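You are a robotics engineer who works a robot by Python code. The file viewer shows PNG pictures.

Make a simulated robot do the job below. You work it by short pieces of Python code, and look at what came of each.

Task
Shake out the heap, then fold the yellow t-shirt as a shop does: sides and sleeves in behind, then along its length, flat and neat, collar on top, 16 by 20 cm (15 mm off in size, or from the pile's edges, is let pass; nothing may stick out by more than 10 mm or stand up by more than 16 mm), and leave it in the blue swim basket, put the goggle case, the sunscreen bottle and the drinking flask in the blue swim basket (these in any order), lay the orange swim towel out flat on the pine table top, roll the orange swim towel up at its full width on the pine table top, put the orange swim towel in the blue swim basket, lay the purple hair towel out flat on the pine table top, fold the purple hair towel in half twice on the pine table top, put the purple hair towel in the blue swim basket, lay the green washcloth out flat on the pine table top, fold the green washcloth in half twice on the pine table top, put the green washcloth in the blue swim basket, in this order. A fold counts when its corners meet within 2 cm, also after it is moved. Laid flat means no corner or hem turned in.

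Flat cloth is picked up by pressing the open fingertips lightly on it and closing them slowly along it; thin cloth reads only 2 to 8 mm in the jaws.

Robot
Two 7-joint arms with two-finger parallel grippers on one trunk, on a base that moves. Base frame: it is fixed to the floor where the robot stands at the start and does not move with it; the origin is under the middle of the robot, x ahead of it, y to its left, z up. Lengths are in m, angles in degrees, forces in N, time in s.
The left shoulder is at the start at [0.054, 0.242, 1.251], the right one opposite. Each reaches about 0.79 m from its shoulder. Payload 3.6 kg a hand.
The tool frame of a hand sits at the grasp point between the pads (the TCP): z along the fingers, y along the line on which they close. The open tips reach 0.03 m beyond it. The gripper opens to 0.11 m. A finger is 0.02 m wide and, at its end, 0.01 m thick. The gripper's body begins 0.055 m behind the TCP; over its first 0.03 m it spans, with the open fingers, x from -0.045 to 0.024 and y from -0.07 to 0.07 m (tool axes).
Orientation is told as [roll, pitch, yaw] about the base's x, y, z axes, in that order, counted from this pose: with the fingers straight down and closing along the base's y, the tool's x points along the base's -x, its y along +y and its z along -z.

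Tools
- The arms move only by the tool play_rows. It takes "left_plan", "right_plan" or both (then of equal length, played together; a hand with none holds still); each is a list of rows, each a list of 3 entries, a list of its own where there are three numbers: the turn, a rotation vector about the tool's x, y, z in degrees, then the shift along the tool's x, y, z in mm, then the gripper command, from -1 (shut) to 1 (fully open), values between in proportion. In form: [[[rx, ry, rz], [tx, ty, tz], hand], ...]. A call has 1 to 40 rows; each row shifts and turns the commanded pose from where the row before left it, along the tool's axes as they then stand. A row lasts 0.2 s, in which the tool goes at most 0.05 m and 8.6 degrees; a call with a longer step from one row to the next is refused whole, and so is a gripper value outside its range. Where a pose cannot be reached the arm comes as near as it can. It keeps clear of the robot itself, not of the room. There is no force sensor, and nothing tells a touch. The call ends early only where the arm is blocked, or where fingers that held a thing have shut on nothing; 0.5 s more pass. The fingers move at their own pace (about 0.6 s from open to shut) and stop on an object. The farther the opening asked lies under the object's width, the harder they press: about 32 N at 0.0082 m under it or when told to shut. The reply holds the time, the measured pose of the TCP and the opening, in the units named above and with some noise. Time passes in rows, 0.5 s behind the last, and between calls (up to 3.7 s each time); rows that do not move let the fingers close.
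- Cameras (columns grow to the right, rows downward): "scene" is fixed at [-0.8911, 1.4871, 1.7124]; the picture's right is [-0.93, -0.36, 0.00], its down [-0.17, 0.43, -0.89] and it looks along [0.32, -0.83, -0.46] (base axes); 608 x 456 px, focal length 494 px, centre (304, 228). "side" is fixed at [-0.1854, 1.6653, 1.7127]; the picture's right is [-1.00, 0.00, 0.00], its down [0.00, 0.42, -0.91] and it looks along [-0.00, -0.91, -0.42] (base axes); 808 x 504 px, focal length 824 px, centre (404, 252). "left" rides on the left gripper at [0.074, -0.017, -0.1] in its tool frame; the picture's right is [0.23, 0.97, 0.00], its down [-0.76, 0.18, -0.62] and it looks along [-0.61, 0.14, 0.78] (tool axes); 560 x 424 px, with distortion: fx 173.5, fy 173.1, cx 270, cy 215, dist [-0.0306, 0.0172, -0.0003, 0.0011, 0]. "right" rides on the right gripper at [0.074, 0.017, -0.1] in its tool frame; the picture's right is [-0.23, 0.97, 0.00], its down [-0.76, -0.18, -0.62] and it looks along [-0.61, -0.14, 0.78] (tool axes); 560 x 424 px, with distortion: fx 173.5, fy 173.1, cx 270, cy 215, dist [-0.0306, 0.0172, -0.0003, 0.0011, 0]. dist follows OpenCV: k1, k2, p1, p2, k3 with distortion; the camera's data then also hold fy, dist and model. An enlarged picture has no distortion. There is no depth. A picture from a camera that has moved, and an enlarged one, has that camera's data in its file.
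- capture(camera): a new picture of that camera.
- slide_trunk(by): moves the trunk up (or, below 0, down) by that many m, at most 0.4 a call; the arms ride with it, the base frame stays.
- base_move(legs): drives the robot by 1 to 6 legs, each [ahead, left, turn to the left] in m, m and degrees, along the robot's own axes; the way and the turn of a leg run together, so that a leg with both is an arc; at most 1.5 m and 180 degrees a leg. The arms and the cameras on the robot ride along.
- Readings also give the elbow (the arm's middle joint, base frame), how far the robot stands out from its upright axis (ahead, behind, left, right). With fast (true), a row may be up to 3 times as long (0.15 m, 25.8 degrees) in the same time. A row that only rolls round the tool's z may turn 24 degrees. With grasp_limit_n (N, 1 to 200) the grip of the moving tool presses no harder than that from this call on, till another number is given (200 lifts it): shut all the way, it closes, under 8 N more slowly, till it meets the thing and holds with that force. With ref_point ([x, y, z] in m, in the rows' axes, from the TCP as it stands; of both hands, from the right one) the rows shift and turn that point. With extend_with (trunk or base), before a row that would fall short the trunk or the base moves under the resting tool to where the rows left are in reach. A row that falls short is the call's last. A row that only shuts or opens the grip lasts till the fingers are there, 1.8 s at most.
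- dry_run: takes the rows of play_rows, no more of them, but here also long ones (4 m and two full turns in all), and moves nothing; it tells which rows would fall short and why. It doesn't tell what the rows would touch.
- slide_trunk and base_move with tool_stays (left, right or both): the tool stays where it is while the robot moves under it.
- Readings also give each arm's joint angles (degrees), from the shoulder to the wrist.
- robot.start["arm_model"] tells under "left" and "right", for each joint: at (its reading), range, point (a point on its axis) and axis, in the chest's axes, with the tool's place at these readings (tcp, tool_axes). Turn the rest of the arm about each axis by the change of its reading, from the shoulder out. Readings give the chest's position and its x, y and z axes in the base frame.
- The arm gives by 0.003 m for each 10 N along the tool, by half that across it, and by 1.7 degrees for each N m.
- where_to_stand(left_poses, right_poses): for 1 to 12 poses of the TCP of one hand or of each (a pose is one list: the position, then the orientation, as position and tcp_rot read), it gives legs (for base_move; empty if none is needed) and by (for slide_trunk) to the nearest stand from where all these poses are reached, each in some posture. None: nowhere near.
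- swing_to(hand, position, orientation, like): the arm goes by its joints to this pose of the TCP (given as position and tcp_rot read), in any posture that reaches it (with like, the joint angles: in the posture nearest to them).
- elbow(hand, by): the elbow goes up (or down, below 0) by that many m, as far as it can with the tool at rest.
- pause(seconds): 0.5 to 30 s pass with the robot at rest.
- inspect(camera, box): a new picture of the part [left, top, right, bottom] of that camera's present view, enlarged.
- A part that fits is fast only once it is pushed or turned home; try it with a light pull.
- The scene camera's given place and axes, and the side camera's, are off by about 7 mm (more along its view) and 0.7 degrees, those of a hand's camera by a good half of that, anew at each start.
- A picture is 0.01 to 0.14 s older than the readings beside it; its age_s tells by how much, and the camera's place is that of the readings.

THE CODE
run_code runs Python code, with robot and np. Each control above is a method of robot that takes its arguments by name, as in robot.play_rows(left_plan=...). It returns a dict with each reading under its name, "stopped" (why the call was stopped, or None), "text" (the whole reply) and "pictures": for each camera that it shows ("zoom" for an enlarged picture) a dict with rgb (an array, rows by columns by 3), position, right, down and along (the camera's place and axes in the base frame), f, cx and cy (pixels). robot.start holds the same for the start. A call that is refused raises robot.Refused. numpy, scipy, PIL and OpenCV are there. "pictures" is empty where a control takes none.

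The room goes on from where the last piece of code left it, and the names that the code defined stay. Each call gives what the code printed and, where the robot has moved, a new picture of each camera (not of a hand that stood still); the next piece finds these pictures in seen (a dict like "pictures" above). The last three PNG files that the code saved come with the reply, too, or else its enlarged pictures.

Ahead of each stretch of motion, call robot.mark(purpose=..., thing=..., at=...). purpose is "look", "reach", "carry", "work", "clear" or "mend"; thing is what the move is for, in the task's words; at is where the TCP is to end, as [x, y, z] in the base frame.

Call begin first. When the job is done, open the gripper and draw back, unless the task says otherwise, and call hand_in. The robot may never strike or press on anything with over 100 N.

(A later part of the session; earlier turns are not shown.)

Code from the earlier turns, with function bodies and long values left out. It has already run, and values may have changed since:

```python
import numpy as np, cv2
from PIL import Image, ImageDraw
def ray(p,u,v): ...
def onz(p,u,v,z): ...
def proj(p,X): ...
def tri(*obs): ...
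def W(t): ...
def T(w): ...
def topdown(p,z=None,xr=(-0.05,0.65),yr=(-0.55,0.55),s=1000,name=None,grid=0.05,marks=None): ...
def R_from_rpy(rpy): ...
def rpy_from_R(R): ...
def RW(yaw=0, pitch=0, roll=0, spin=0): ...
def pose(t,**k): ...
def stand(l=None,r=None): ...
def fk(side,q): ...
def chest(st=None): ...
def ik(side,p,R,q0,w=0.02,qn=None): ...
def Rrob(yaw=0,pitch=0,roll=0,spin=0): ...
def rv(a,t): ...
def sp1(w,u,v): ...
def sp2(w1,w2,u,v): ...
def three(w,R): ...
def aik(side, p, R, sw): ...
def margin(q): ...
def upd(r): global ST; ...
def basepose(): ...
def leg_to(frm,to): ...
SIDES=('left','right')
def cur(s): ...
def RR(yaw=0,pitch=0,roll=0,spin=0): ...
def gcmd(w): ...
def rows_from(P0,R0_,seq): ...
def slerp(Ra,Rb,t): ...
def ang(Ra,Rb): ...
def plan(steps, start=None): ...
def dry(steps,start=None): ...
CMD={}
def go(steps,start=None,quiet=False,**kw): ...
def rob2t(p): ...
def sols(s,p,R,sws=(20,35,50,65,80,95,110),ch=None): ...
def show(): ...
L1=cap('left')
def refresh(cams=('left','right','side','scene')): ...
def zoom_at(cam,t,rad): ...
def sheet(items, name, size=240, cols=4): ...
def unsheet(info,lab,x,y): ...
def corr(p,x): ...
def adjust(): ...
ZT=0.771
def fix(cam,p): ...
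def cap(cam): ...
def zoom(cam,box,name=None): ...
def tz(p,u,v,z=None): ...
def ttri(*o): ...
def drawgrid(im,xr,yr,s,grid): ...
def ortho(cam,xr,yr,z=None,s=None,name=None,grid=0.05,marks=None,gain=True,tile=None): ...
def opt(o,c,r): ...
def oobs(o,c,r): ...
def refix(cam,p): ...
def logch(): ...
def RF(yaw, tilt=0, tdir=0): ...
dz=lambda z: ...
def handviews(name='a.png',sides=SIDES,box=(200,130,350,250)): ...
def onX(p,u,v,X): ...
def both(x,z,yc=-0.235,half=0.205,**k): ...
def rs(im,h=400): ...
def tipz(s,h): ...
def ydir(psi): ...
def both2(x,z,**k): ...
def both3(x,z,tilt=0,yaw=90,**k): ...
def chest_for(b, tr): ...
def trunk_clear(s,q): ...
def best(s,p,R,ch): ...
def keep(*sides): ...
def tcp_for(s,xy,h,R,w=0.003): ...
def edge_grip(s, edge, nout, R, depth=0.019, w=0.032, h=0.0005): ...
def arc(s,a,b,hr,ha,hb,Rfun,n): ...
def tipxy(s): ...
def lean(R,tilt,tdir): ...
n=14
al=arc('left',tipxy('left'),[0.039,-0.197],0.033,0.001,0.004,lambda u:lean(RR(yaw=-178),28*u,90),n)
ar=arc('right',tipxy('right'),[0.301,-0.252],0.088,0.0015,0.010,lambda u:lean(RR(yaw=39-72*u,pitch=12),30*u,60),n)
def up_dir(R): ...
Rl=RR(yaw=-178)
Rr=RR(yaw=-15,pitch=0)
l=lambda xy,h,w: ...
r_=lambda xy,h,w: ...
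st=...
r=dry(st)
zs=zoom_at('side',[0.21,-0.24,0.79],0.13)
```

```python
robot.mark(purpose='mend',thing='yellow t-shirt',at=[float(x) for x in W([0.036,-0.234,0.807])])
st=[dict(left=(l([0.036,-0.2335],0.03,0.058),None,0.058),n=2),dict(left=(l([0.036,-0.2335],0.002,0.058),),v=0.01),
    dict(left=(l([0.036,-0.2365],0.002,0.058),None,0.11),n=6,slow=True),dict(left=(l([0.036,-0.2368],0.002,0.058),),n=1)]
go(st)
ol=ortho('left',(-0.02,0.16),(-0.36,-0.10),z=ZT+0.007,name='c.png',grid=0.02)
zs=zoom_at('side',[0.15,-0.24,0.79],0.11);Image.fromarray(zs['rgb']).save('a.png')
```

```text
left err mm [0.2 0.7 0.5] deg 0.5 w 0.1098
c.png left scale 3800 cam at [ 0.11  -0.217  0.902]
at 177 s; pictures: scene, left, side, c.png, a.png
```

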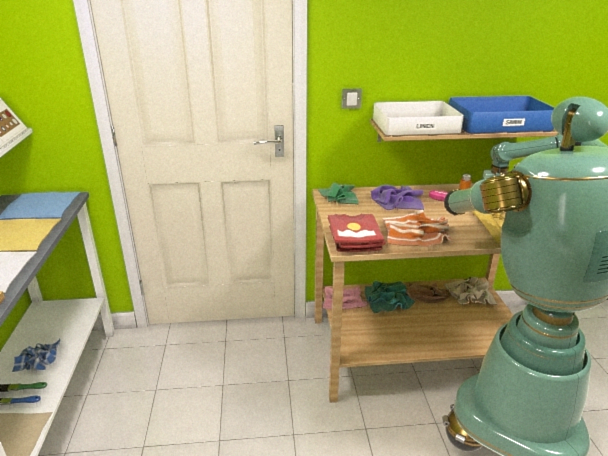

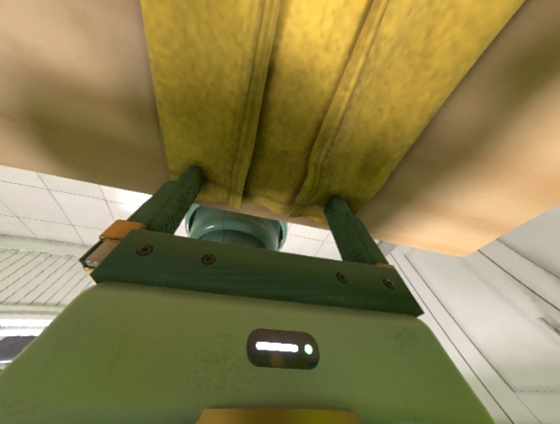

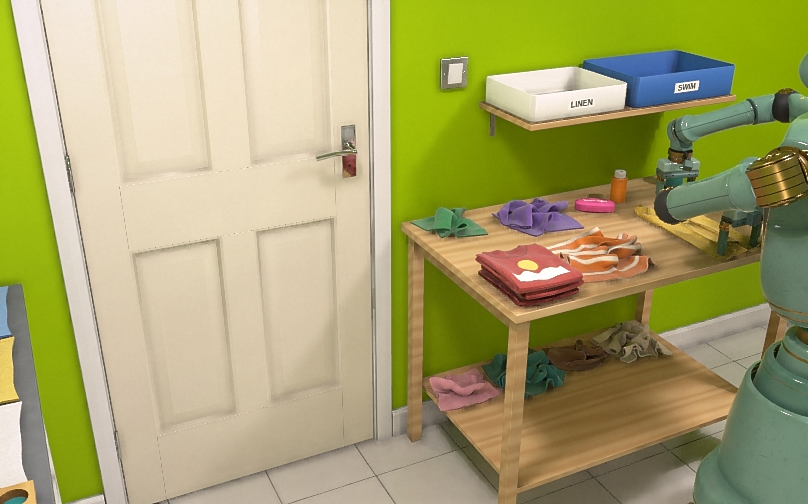

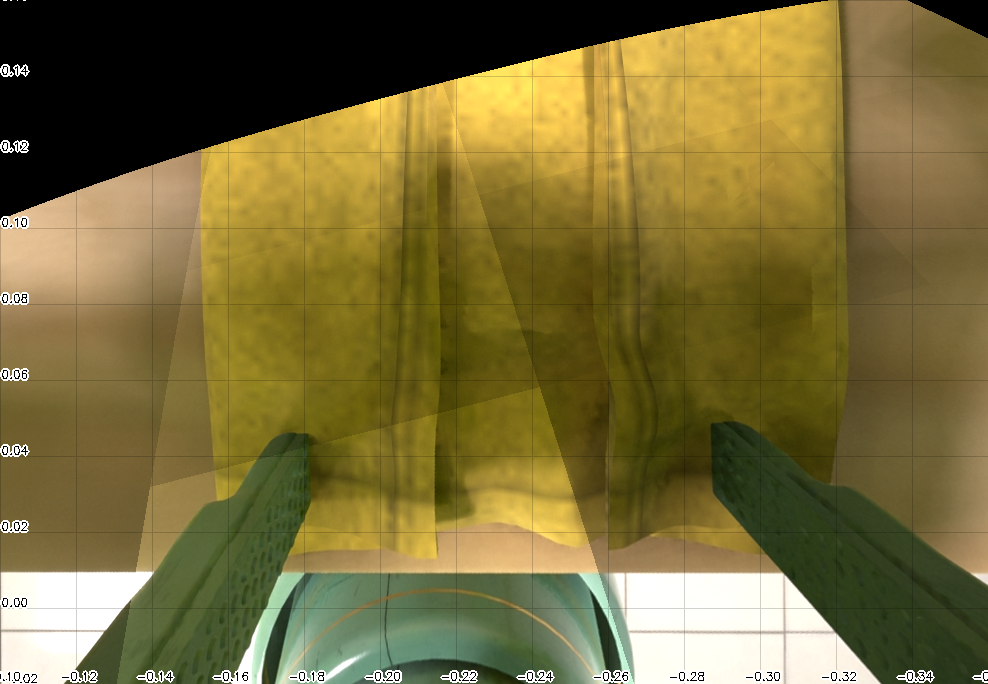

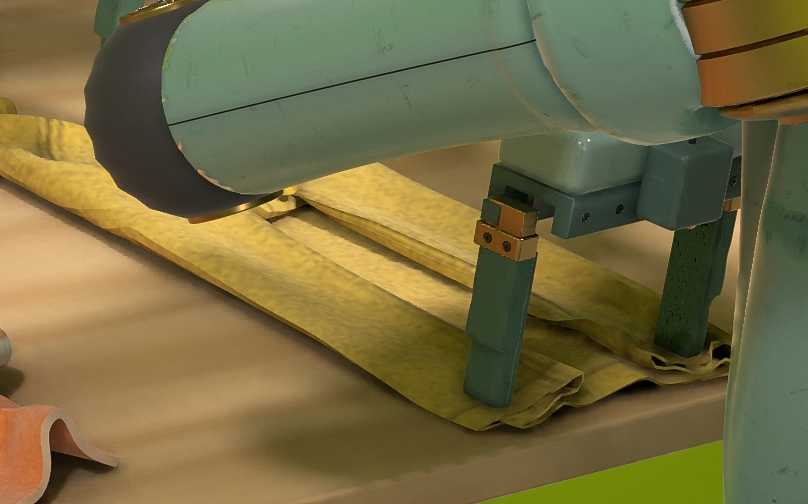

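```python
robot.mark(purpose='reach',thing='yellow t-shirt',at=[float(x) for x in W([0.04,-0.18,0.88])])
go([dict(left=(CMD['left'][0]+dz(0.03),),right=(cur('right')[0]+dz(0.02),),v=0.02),dict(left=([0.07,-0.15,0.90],RR(yaw=-110),0.04),right=([0.16,-0.34,0.90],RR(yaw=70),0.04))],start={'left':CMD['left']})
upd(robot.base_move(legs=[leg_to(basepose(),[-0.275,-0.238,0])],tool_stays='both'));show()
Rl=RR(yaw=-90,pitch=10);Rr=RR(yaw=90,pitch=10)
st=[dict(left=([0.035,-0.17,0.875],Rl,0.036),right=([0.035,-0.305,0.875],Rr,0.036))]
r=dry(st)
if 'every row' in r['text']: go(st);show()
ol=ortho('left',(-0.02,0.26),(-0.36,-0.10),z=ZT+0.007,name='b.png',grid=0.02)
orr=ortho('right',(-0.02,0.26),(-0.36,-0.10),z=ZT+0.007,name='c.png',grid=0.02)
oa=ortho('side',(-0.02,0.44),(-0.40,-0.08),z=ZT+0.007,name='a.png',grid=0.02)
```

```text
left err mm [0.1 0.4 0. ] deg 0.5 w 0.0403
right err mm [-0.   0.3  0.1] deg 0.1 w 0.0403
t 182.6 base [-0.272  -0.2417  0.15  ] chest [-0.1983 -0.239   1.1233] pitch 12.1 [-0.237, 0.526]
left [ 0.07   -0.1491  0.8995] z [-0. -0. -1.] y [ 0.94 -0.34  0.  ] w 0.0403 q [  97.   31.  -91.  133.  119. -110.   28.] elb [0.1  0.14 1.09]
right [ 0.161  -0.3386  0.901 ] z [-0.01 -0.   -1.  ] y [-0.94  0.34  0.01] w 0.0403 q [ 102.   32.  -95.  116.  120. -103.   46.] elb [ 0.1  -0.62  1.12]
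dry(4 rows): every row is in reach
left err mm [0.2 0.4 0.1] deg 0.2 w 0.0364
right err mm [0.2 0.3 0.2] deg 0.2 w 0.0364
t 184.0 base [-0.272  -0.2416  0.15  ] chest [-0.1979 -0.2388  1.1233] pitch 12.2 [-0.237, 0.526]
left [ 0.0352 -0.1696  0.8751] z [ 0.   -0.17 -0.98] y [1. 0. 0.] w 0.0364 q [  90.   32.  -92.  140.  104. -100.   48.] elb [0.09 0.15 1.06]
right [ 0.0352 -0.3047  0.8752] z [-0.    0.18 -0.98] y [-1.  0.  0.] w 0.0364 q [ 93.  32. -96. 140. 103. -95.  48.] elb [ 0.1  -0.62  1.07]
b.png left scale 2800 cam at [ 0.018 -0.077  0.956]
c.png right scale 2800 cam at [ 0.02  -0.39   0.959]
a.png side scale 1700 cam at [-1.401  1.478  1.715]
at 184 s; pictures: scene, right, left, side, b.png, c.png, a.png
```

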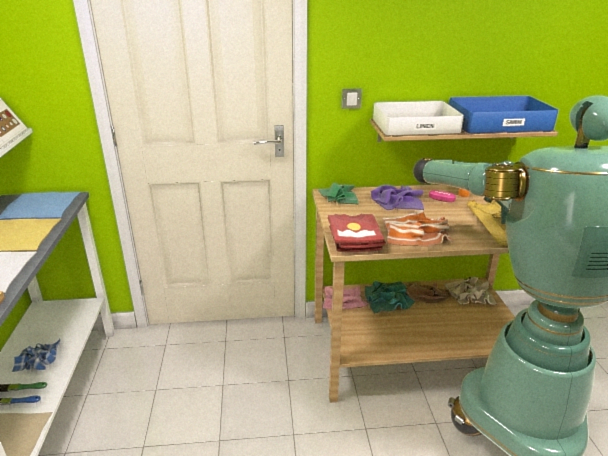

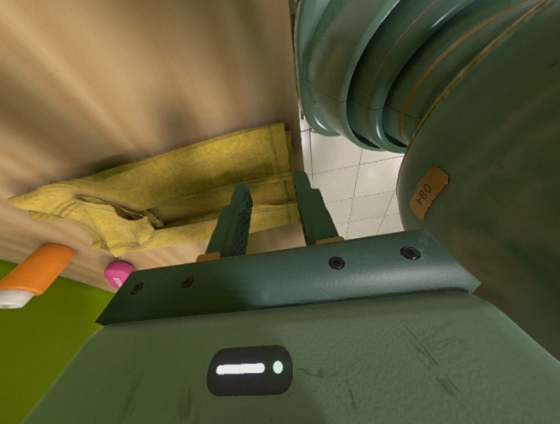

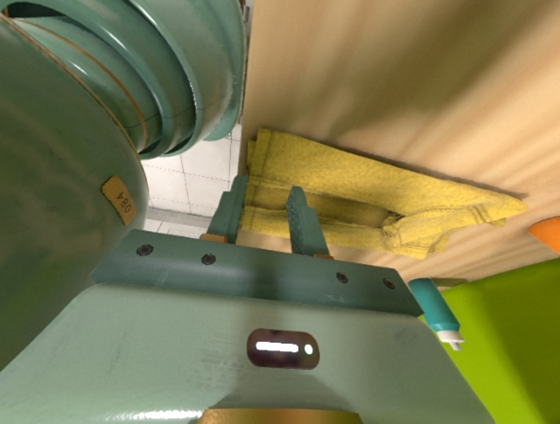

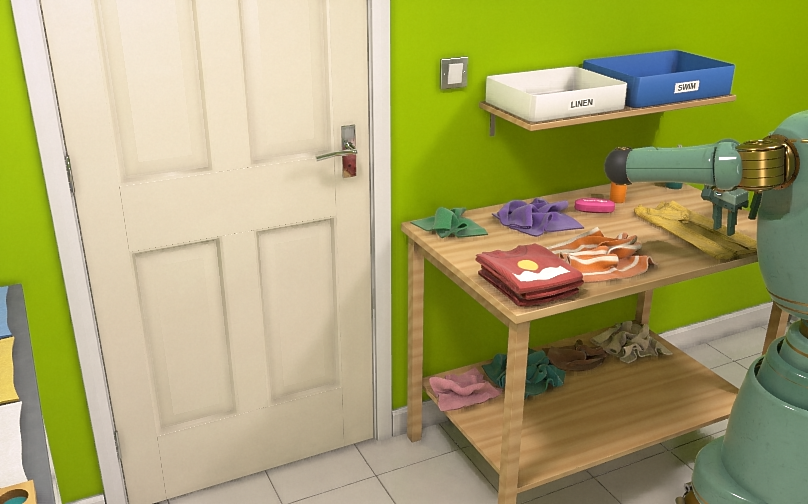

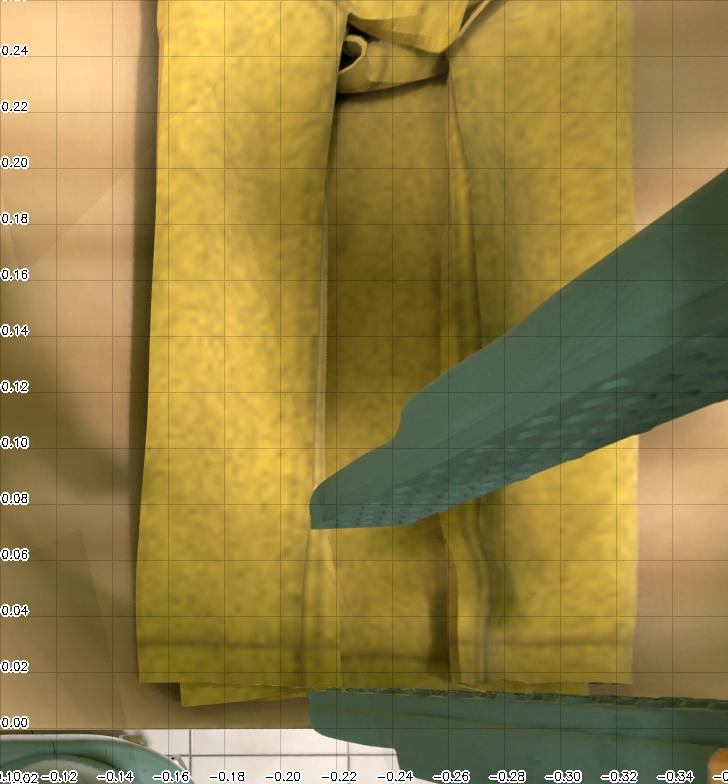

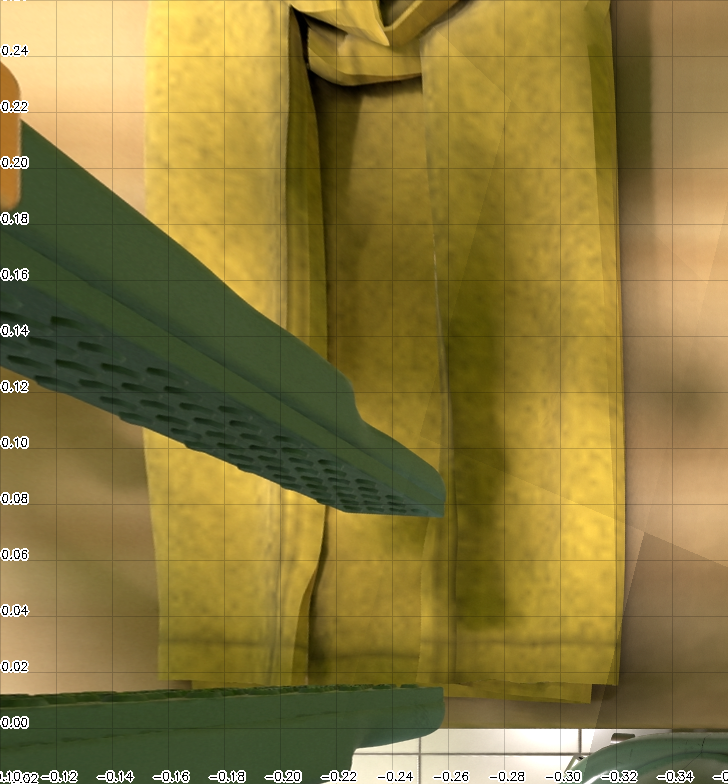

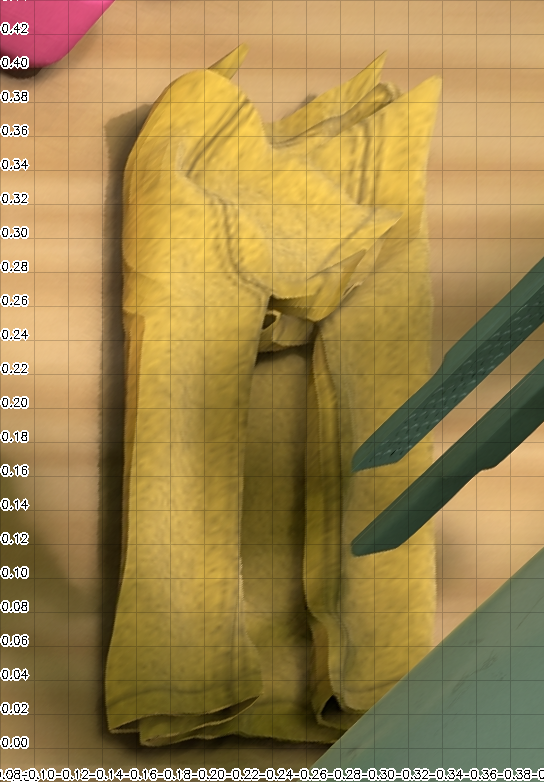

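```python
L1c=fix('left',L1)
za=zoom_at('side',[0.12,0.385,0.82],0.075);zb=zoom_at('scene',[0.12,0.385,0.82],0.085)
Image.fromarray(za['rgb']).save('a.png');Image.fromarray(zb['rgb']).save('b.png')
topdown(L1c,z=0.832,xr=(-0.02,0.28),yr=(0.26,0.52),s=2500,name='c.png',grid=0.02);
```

```text
at 184 s; pictures: a.png, b.png, c.png
```

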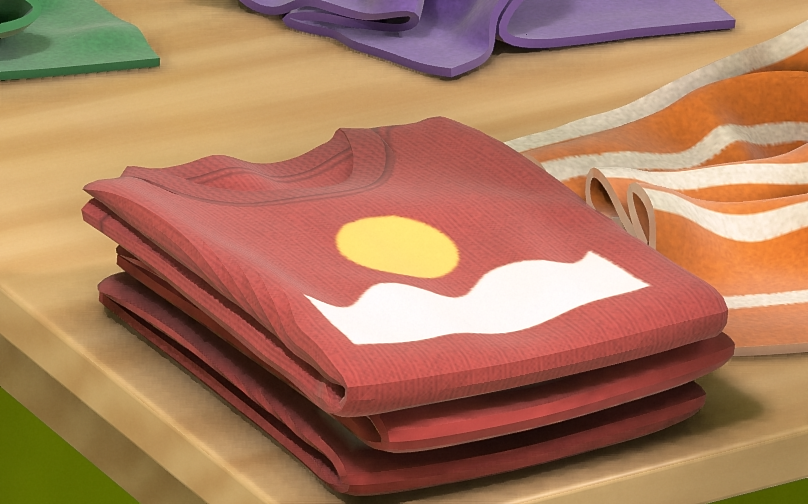

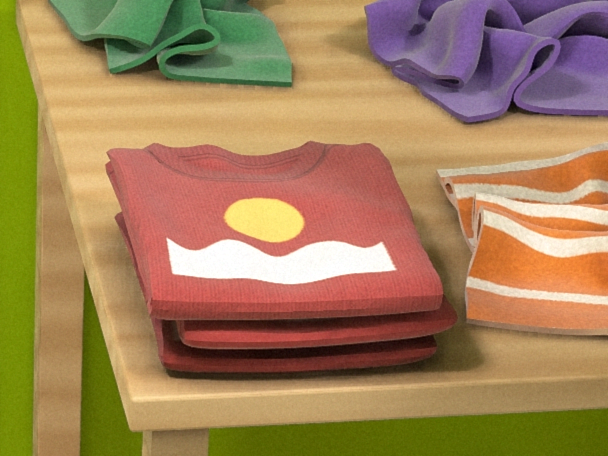

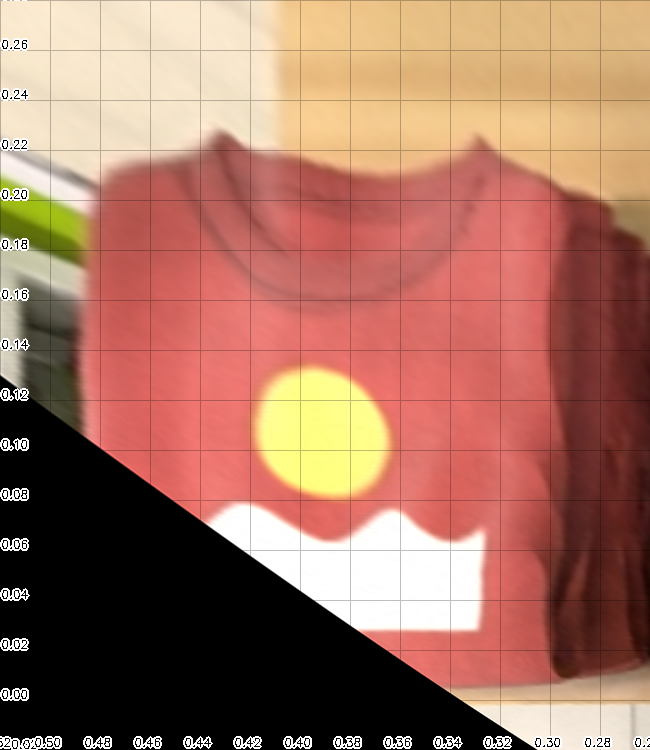

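```python
for n,a,b in [('FL',(345,402),(150,309)),('FR',(726,316),(441,302)),('tipL',(131,167),(156,144)),('tipR',(345,129),(311,142)),('shL',(84,186),(107,151)),('shR',(443,118),(372,144)),('w1',(357,344),(171,274)),('w2',(649,286),(397,270))]:
    print(n,ttri((za,*a),(zb,*b)))
```

```text
FL (array([0.0138, 0.4851, 0.8225]), [0.0011, 0.0011])
FR (array([0.0101, 0.3052, 0.8219]), [0.002, 0.002])
tipL (array([0.238 , 0.4473, 0.8224]), [0.0007, 0.0007])
tipR (array([0.2327, 0.3418, 0.822 ]), [0.0006, 0.0006])
shL (array([0.2159, 0.484 , 0.8299]), [0.0009, 0.0009])
shR (array([0.2132, 0.3045, 0.8283]), [0.0004, 0.0004])
w1 (array([0.0298, 0.4702, 0.8373]), [0.001, 0.001])
w2 (array([0.0316, 0.3287, 0.8322]), [0.0007, 0.0007])
at 184 s; pictures: none, as the robot has not moved
```

```python
Rl=lean(RR(yaw=-90,pitch=9),6,0);Rr=lean(RR(yaw=90,pitch=9),6,0)
l0,l1=edge_grip('left',[0.016,-0.179],[-1,0],Rl,depth=0.021,w=0.035,h=-0.0012);r0,r1=edge_grip('right',[0.016,-0.293],[-1,0],Rr,depth=0.021,w=0.035,h=-0.0007)
l1=l1+dz(0.0026);r1=r1+dz(0.0026)
print(l0,l1,r0,r1)
n=14
Rfl=lambda u:lean(RR(yaw=-90,pitch=9),6-12*np.sin(np.pi*u)*0+0*u,0);Rfr=lambda u:lean(RR(yaw=90,pitch=9),6,0)
al=arc('left',[0.036,-0.184],[0.343,-0.188],0.125,0.003,0.012,Rfl,n);ar=arc('right',[0.036,-0.288],[0.343,-0.292],0.125,0.003,0.012,Rfr,n)
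fold=[dict(left=a,right=b) for a,b in zip(al,ar)]
st=[dict(left=(l0+dz(0.015),Rl,0.035),right=(r0+dz(0.015),Rr,0.035),v=0.025),dict(left=(l0,),right=(r0,),v=0.006)]
r=dry(st+fold)
print([ (a[0]-0.19*a[1][:,2]).round(3) for a in al[7:]])
if 'every row' in r['text']:
    go(st);show();handviews('a.png')
```

```text
[ 0.0164 -0.1743  0.8064] [ 0.0324 -0.1743  0.8073] [ 0.0164 -0.2977  0.8015] [ 0.0324 -0.2977  0.8024]
dry(20 rows): every row is in reach
[array([ 0.201, -0.152,  1.123]), array([ 0.233, -0.152,  1.115]), array([ 0.262, -0.153,  1.101]), array([ 0.287, -0.153,  1.082]), array([ 0.305, -0.153,  1.058]), array([ 0.316, -0.154,  1.032]), array([ 0.32 , -0.154,  1.005])]
left err mm [-0.6  0.6 -0.4] deg 0.3 w 0.0364
right err mm [0.6 0.3 1. ] deg 0.4 w 0.0364
t 185.8 base [-0.272  -0.2416  0.15  ] chest [-0.1983 -0.2386  1.1237] pitch 12.1 [-0.237, 0.526]
left [ 0.0158 -0.1737  0.806 ] z [ 0.1  -0.16 -0.98] y [0.99 0.   0.1 ] w 0.0364 q [  79.   30. -102.  140.   82. -102.   53.] elb [0.08 0.13 1.  ]
right [ 0.017  -0.2974  0.8025] z [ 0.1   0.16 -0.98] y [-0.99 -0.01 -0.11] w 0.0364 q [  82.   28. -105.  139.   81.  -99.   54.] elb [ 0.09 -0.6   1.01]
at 186 s; pictures: scene, right, left, side, a.png
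```

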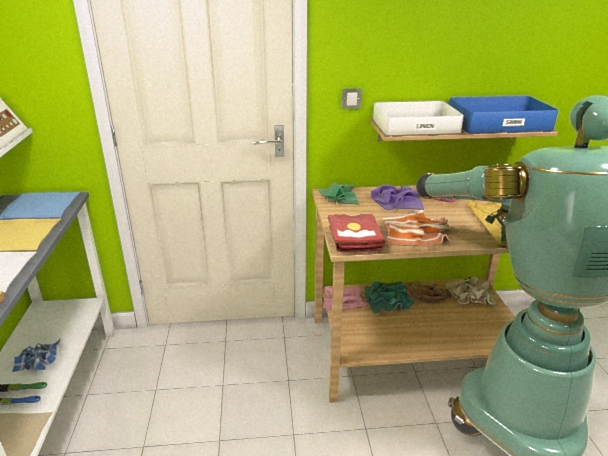

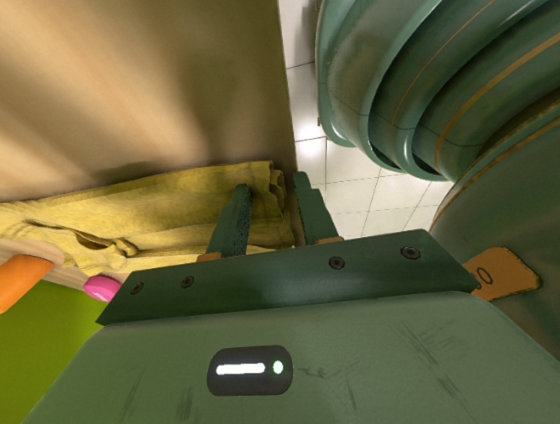

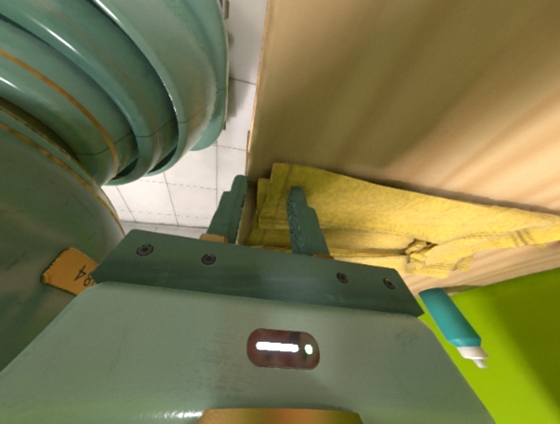

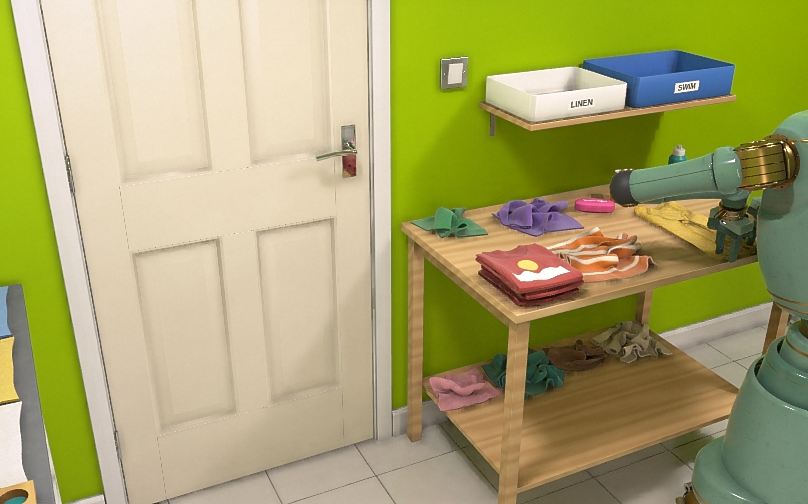

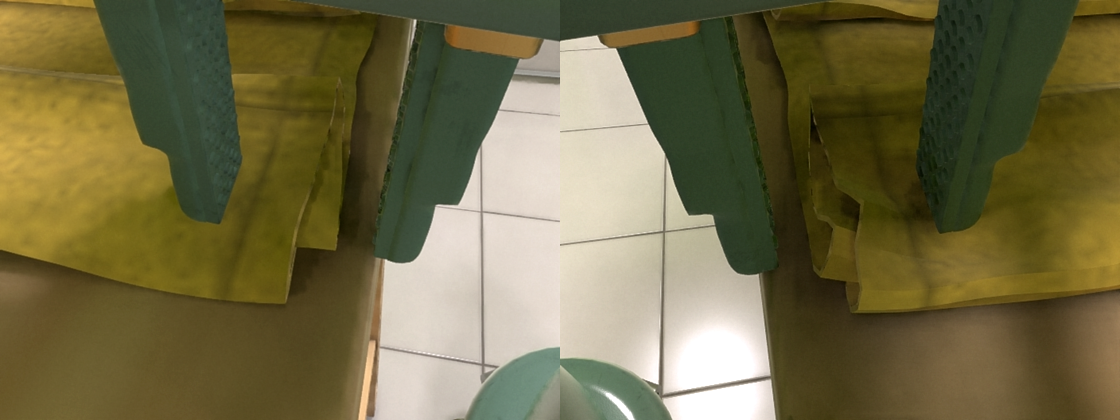

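```python
robot.mark(purpose='work',thing='yellow t-shirt',at=[float(x) for x in W([0.34,-0.295,0.813])])
go([dict(left=(l0-dz(0.001),),right=(r0,),n=1),dict(left=(l1-dz(0.001),None,0.0),right=(r1,None,0.0),n=6,slow=True),dict(left=(l1+[0,-0.006,0.002],),right=(r1+[0,0.004,0.002],),n=3)],start=keep());handviews('b.png',box=(170,100,380,260))
zs=zoom_at('side',[0.15,-0.24,0.79],0.11);Image.fromarray(zs['rgb']).save('a.png')
```

```text
left err mm [-0.4  0.6  0.3] deg 0.3 w 0.0061
right err mm [ 0.8 -0.2 -0.1] deg 0.1 w 0.0043
at 188 s; pictures: scene, right, left, side, b.png, a.png
```

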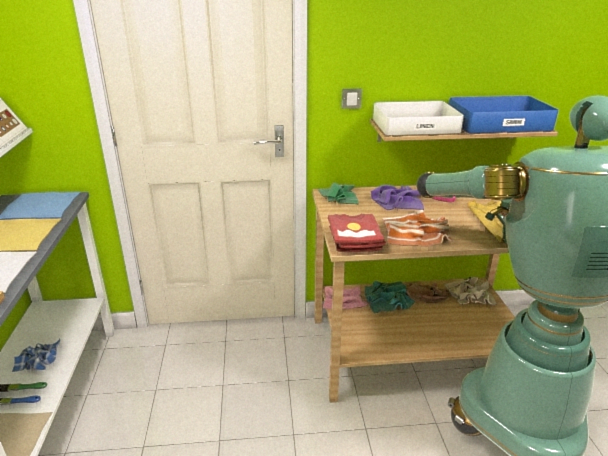

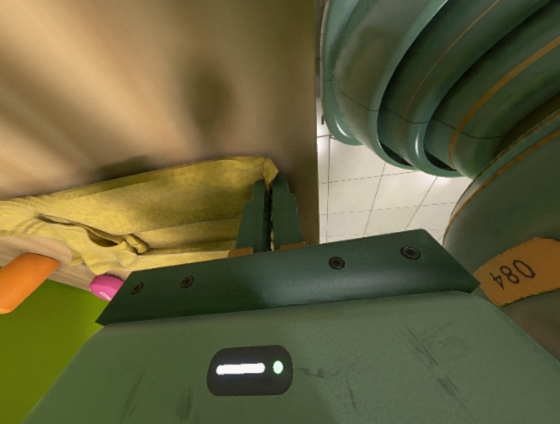

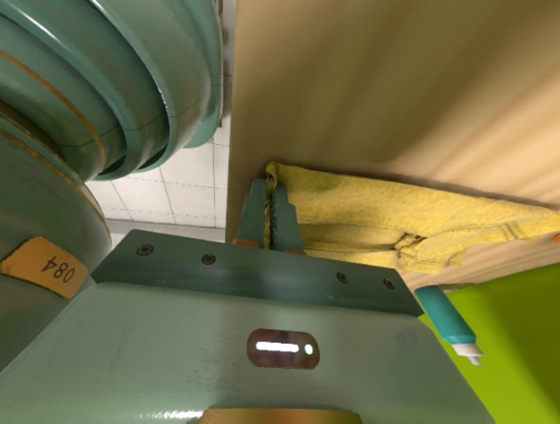

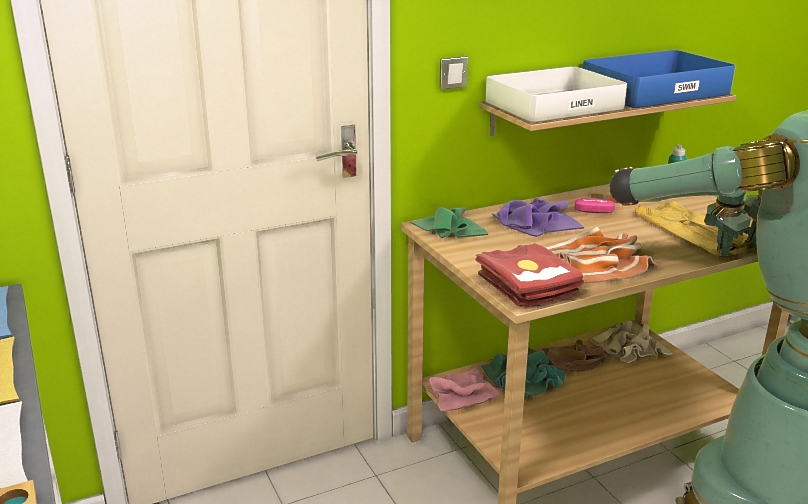

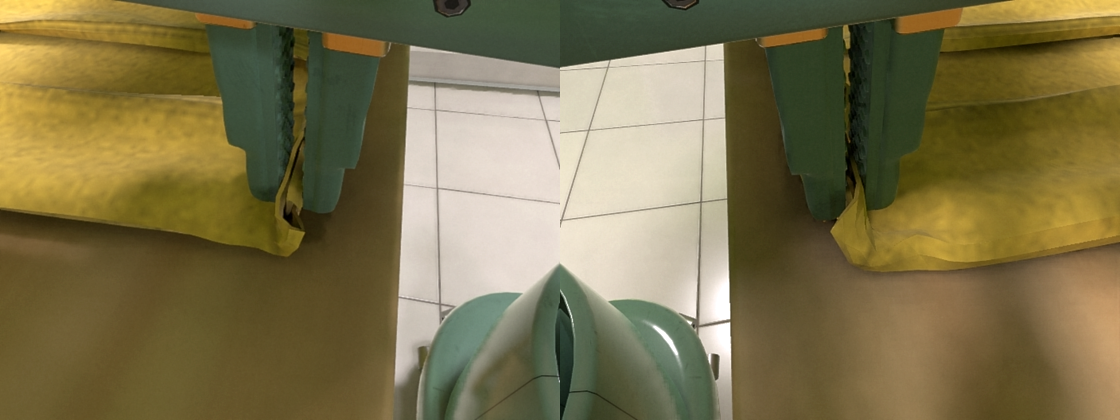

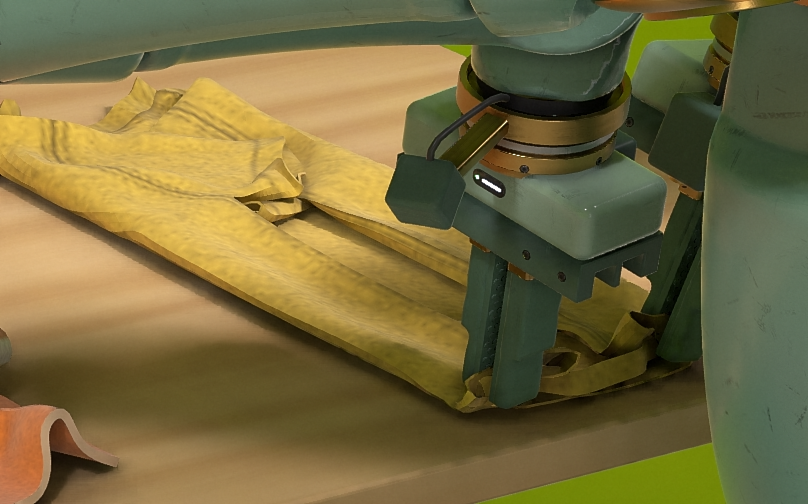

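```python
n=14
Rfl=lambda u:lean(RR(yaw=-90,pitch=9),6+5*np.sin(np.pi*u**1.6),0);Rfr=lambda u:lean(RR(yaw=90,pitch=9),6+5*np.sin(np.pi*u**1.6),0)
al=arc('left',tipxy('left'),[0.341,-0.189],0.125,0.003,0.013,Rfl,n);ar=arc('right',tipxy('right'),[0.341,-0.293],0.125,0.004,0.014,Rfr,n)
fold=[dict(left=a,right=b) for a,b in zip(al,ar)]
go(fold[:6],start=keep())
zs=zoom_at('side',[0.2,-0.24,0.82],0.13);Image.fromarray(zs['rgb']).save('a.png')
handviews('b.png',box=(120,40,440,270))
```

```text
left err mm [ 0.5 -0.6 -1.7] deg 0.5 w 0.0061
right err mm [0.3 0.3 0.2] deg 0.4 w 0.0043
at 191 s; pictures: scene, right, left, side, a.png, b.png
```

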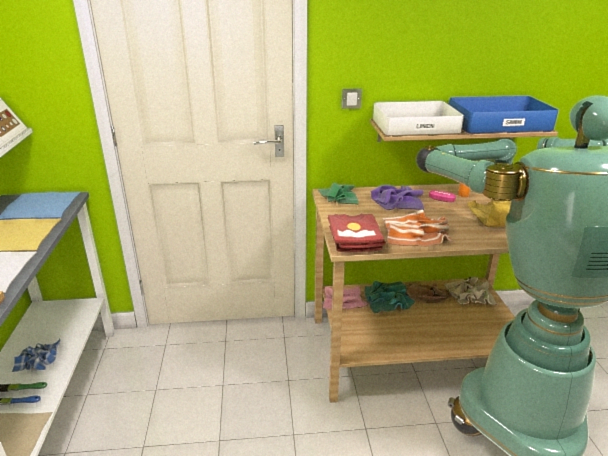

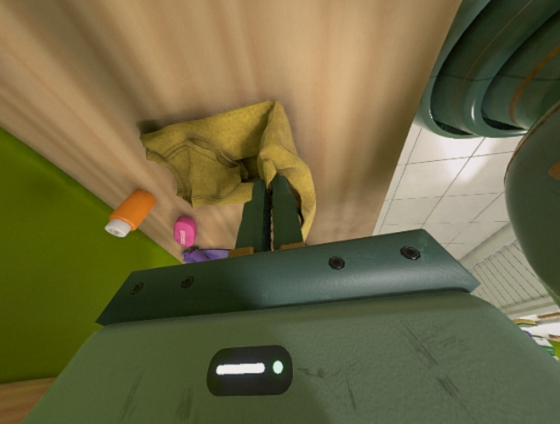

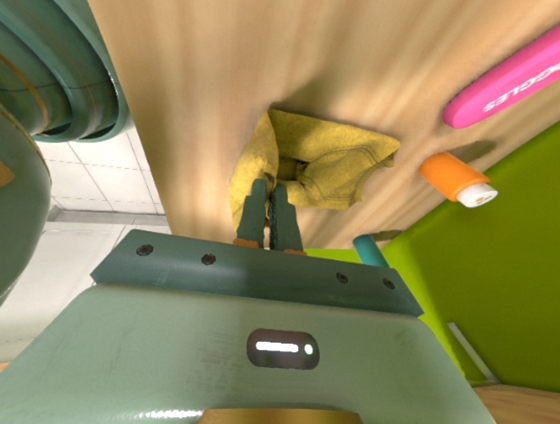

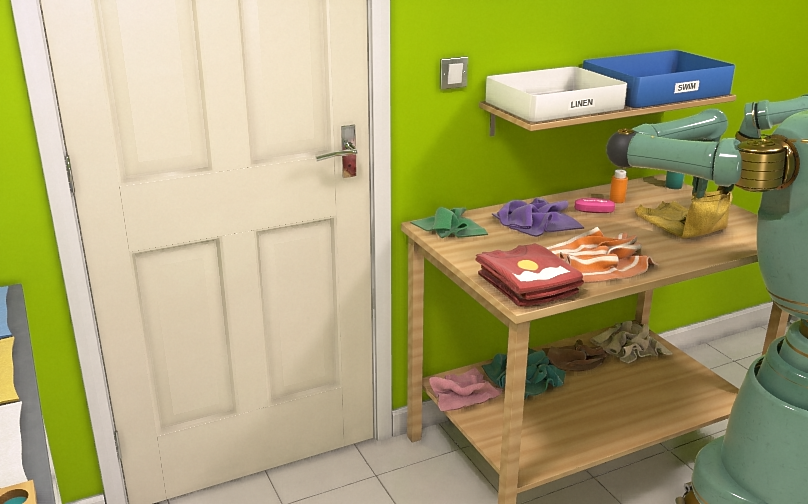

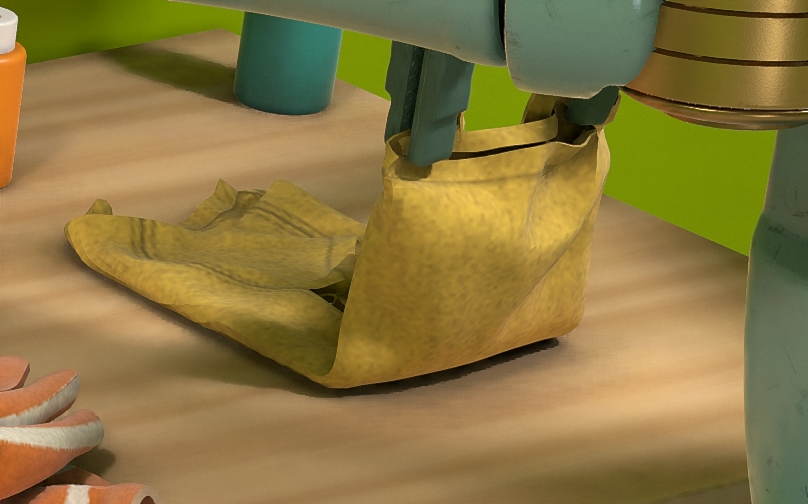

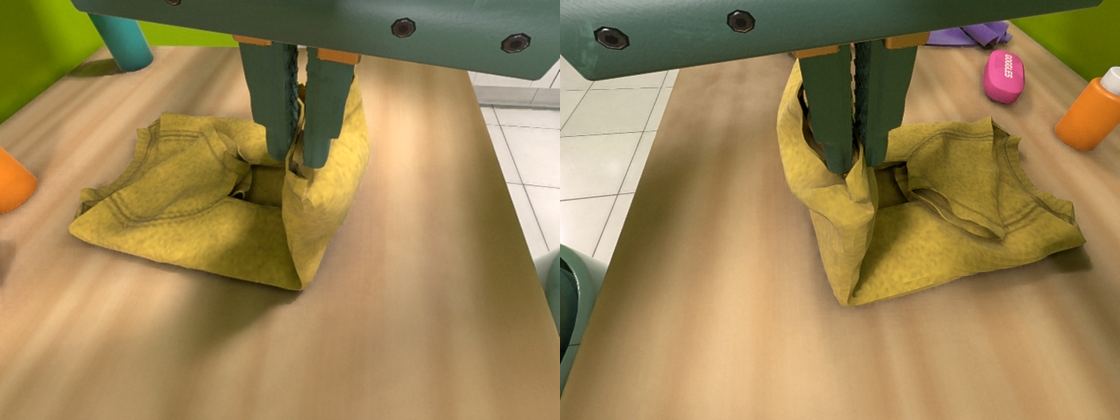

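```python
go(fold[6:],start=keep());show()
zs=zoom_at('side',[0.28,-0.24,0.80],0.10);Image.fromarray(zs['rgb']).save('a.png')
ol=ortho('left',(0.16,0.44),(-0.36,-0.10),z=ZT+0.012,name='b.png',grid=0.02)
orr=ortho('right',(0.16,0.44),(-0.36,-0.10),z=ZT+0.012,name='c.png',grid=0.02)
```

```text
left err mm [-0.1 -0.5 -0.6] deg 0.4 w 0.0061
right err mm [0.8 0.5 0.8] deg 0.5 w 0.0043
t 192.9 base [-0.272  -0.2416  0.15  ] chest [-0.1982 -0.2389  1.1233] pitch 12.1 [-0.237, 0.526]
left [ 0.3378 -0.1848  0.8183] z [ 0.1  -0.16 -0.98] y [ 0.99 -0.01  0.1 ] w 0.0061 q [ 83.  14. -79.  66. 100. -93. -13.] elb [0.11 0.05 1.02]
right [ 0.3387 -0.2972  0.8153] z [ 0.11  0.15 -0.98] y [-0.99 -0.01 -0.11] w 0.0043 q [ 85.  15. -83.  67. 101. -89. -13.] elb [ 0.12 -0.53  1.03]
b.png left scale 2800 cam at [ 0.313 -0.094  0.898]
c.png right scale 2800 cam at [ 0.316 -0.381  0.899]
at 193 s; pictures: scene, right, left, side, a.png, b.png, c.png
```

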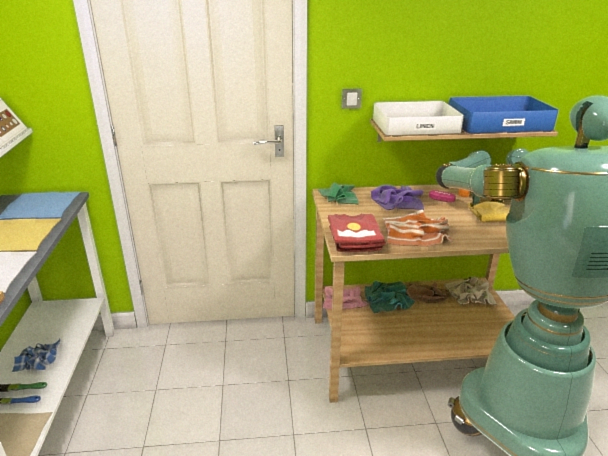

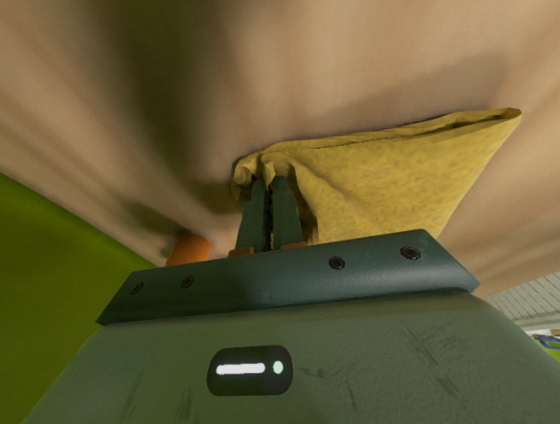

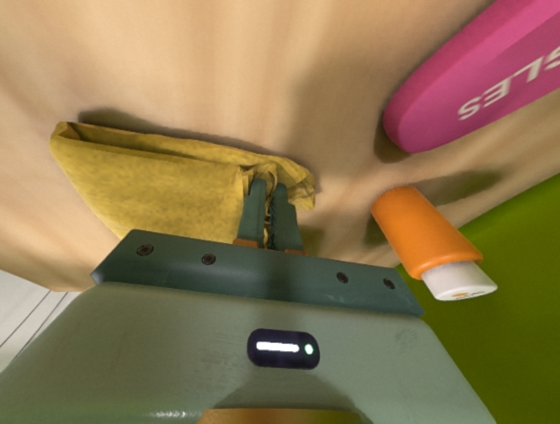

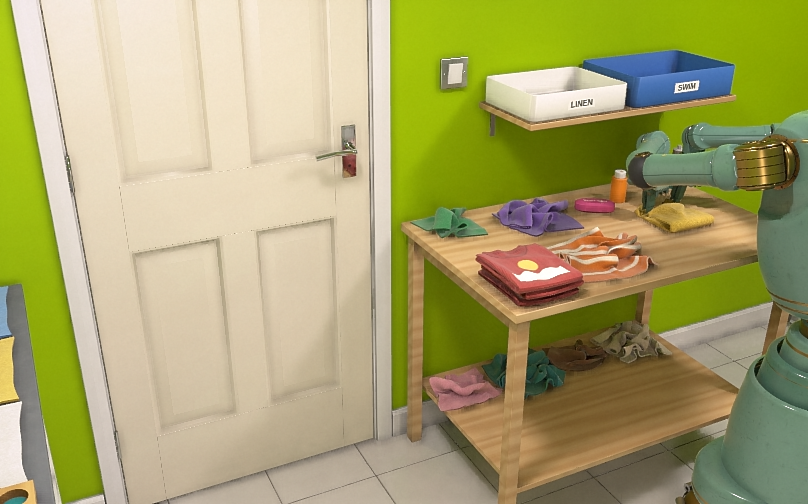

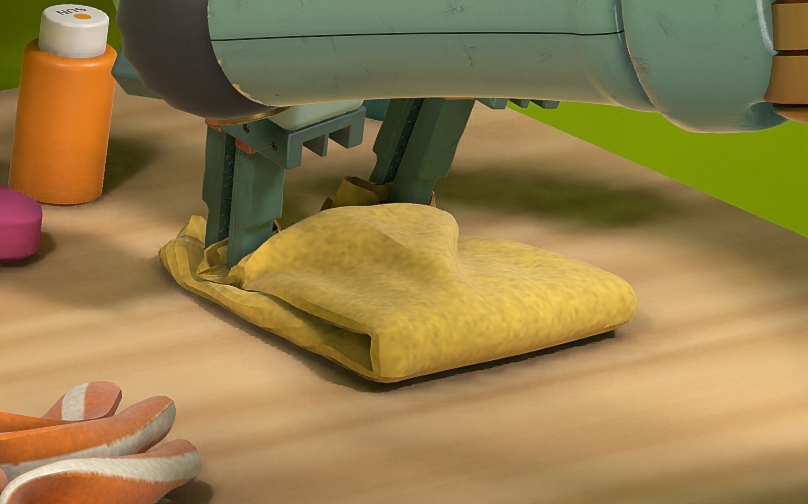

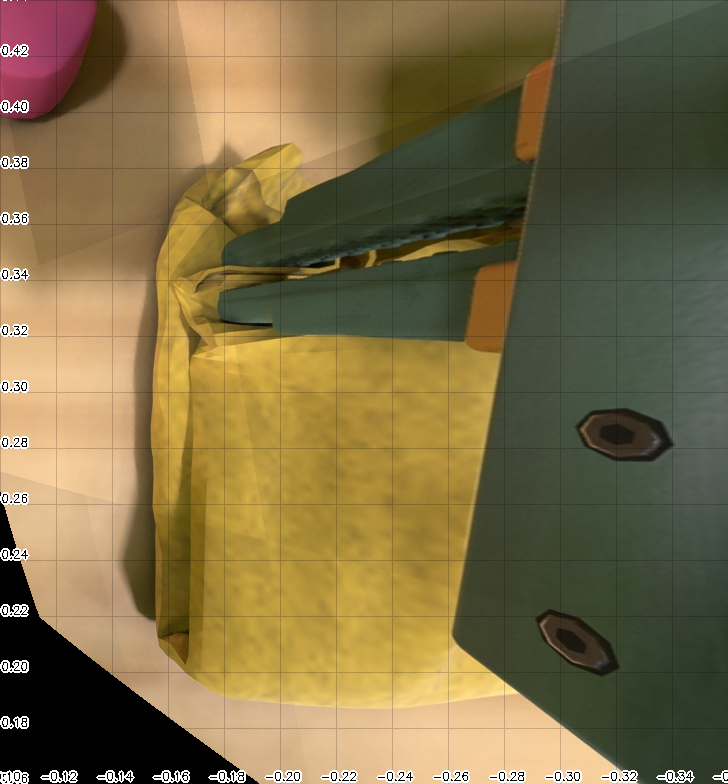

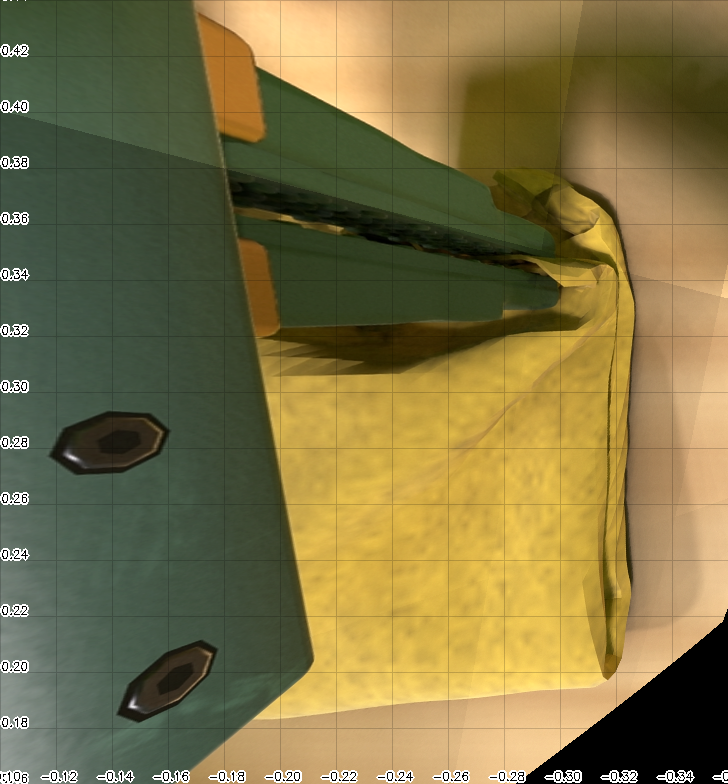

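```python
pl=CMD['left'][0]+[0.004,0.005,0.002];pr=CMD['right'][0]+[0.004,-0.003,0.002]
go([dict(left=(pl,),right=(pr,),n=2)],start=keep())
robot.mark(purpose='clear',thing='yellow t-shirt',at=[float(x) for x in W([0.25,-0.36,0.92])])
pl=pl+[0.014,0,0.003];pr=pr+[0.014,0,0.003]
st=[dict(left=(pl,None,0.034),right=(pr,None,0.034),n=3,slow=True),dict(left=(pl+[0.006,0.002,0.022],),right=(pr+[0.006,-0.002,0.022],),v=0.008),
    dict(left=([0.335,-0.16,0.865],lean(RR(yaw=-90,pitch=9),14,0)),right=([0.335,-0.32,0.865],lean(RR(yaw=90,pitch=9),14,0)),v=0.02),
    dict(left=([0.22,-0.08,0.93],RR(yaw=-60,pitch=5),0.06),right=([0.24,-0.30,0.93],RR(yaw=40,pitch=5),0.09))]
go(st,start=keep());show()
zs=zoom_at('side',[0.28,-0.24,0.80],0.10);Image.fromarray(zs['rgb']).save('a.png')
ol=ortho('left',(0.16,0.44),(-0.36,-0.10),z=ZT+0.014,name='b.png',grid=0.02)
orr=ortho('right',(0.16,0.44),(-0.36,-0.10),z=ZT+0.014,name='c.png',grid=0.02)
```

```text
left err mm [-0.4 -0.9 -1.9] deg 0.4 w 0.0061
right err mm [0.4 0.9 0.5] deg 0.5 w 0.0043
left err mm [ 0.6 -0.1 -0.9] deg 0.3 w 0.0601
right err mm [0.3 0.8 0.1] deg 0.4 w 0.0896
t 198.1 base [-0.272  -0.2416  0.15  ] chest [-0.1979 -0.2387  1.1232] pitch 12.2 [-0.237, 0.526]
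left [ 0.2206 -0.0801  0.9291] z [ 0.04 -0.07 -1.  ] y [ 0.87  0.5  -0.  ] w 0.0601 q [  99.   41.  -86.  108.  122. -107.   41.] elb [0.07 0.19 1.11]
right [ 0.2403 -0.2992  0.9301] z [ 0.07  0.05 -1.  ] y [-0.64  0.77 -0.01] w 0.0896 q [ 104.   24.  -92.   98.  120. -102.   66.] elb [ 0.12 -0.58  1.13]
b.png left scale 2800 cam at [ 0.165 -0.015  1.018]
c.png right scale 2800 cam at [ 0.171 -0.338  1.021]
at 198 s; pictures: scene, right, left, side, a.png, b.png, c.png
```

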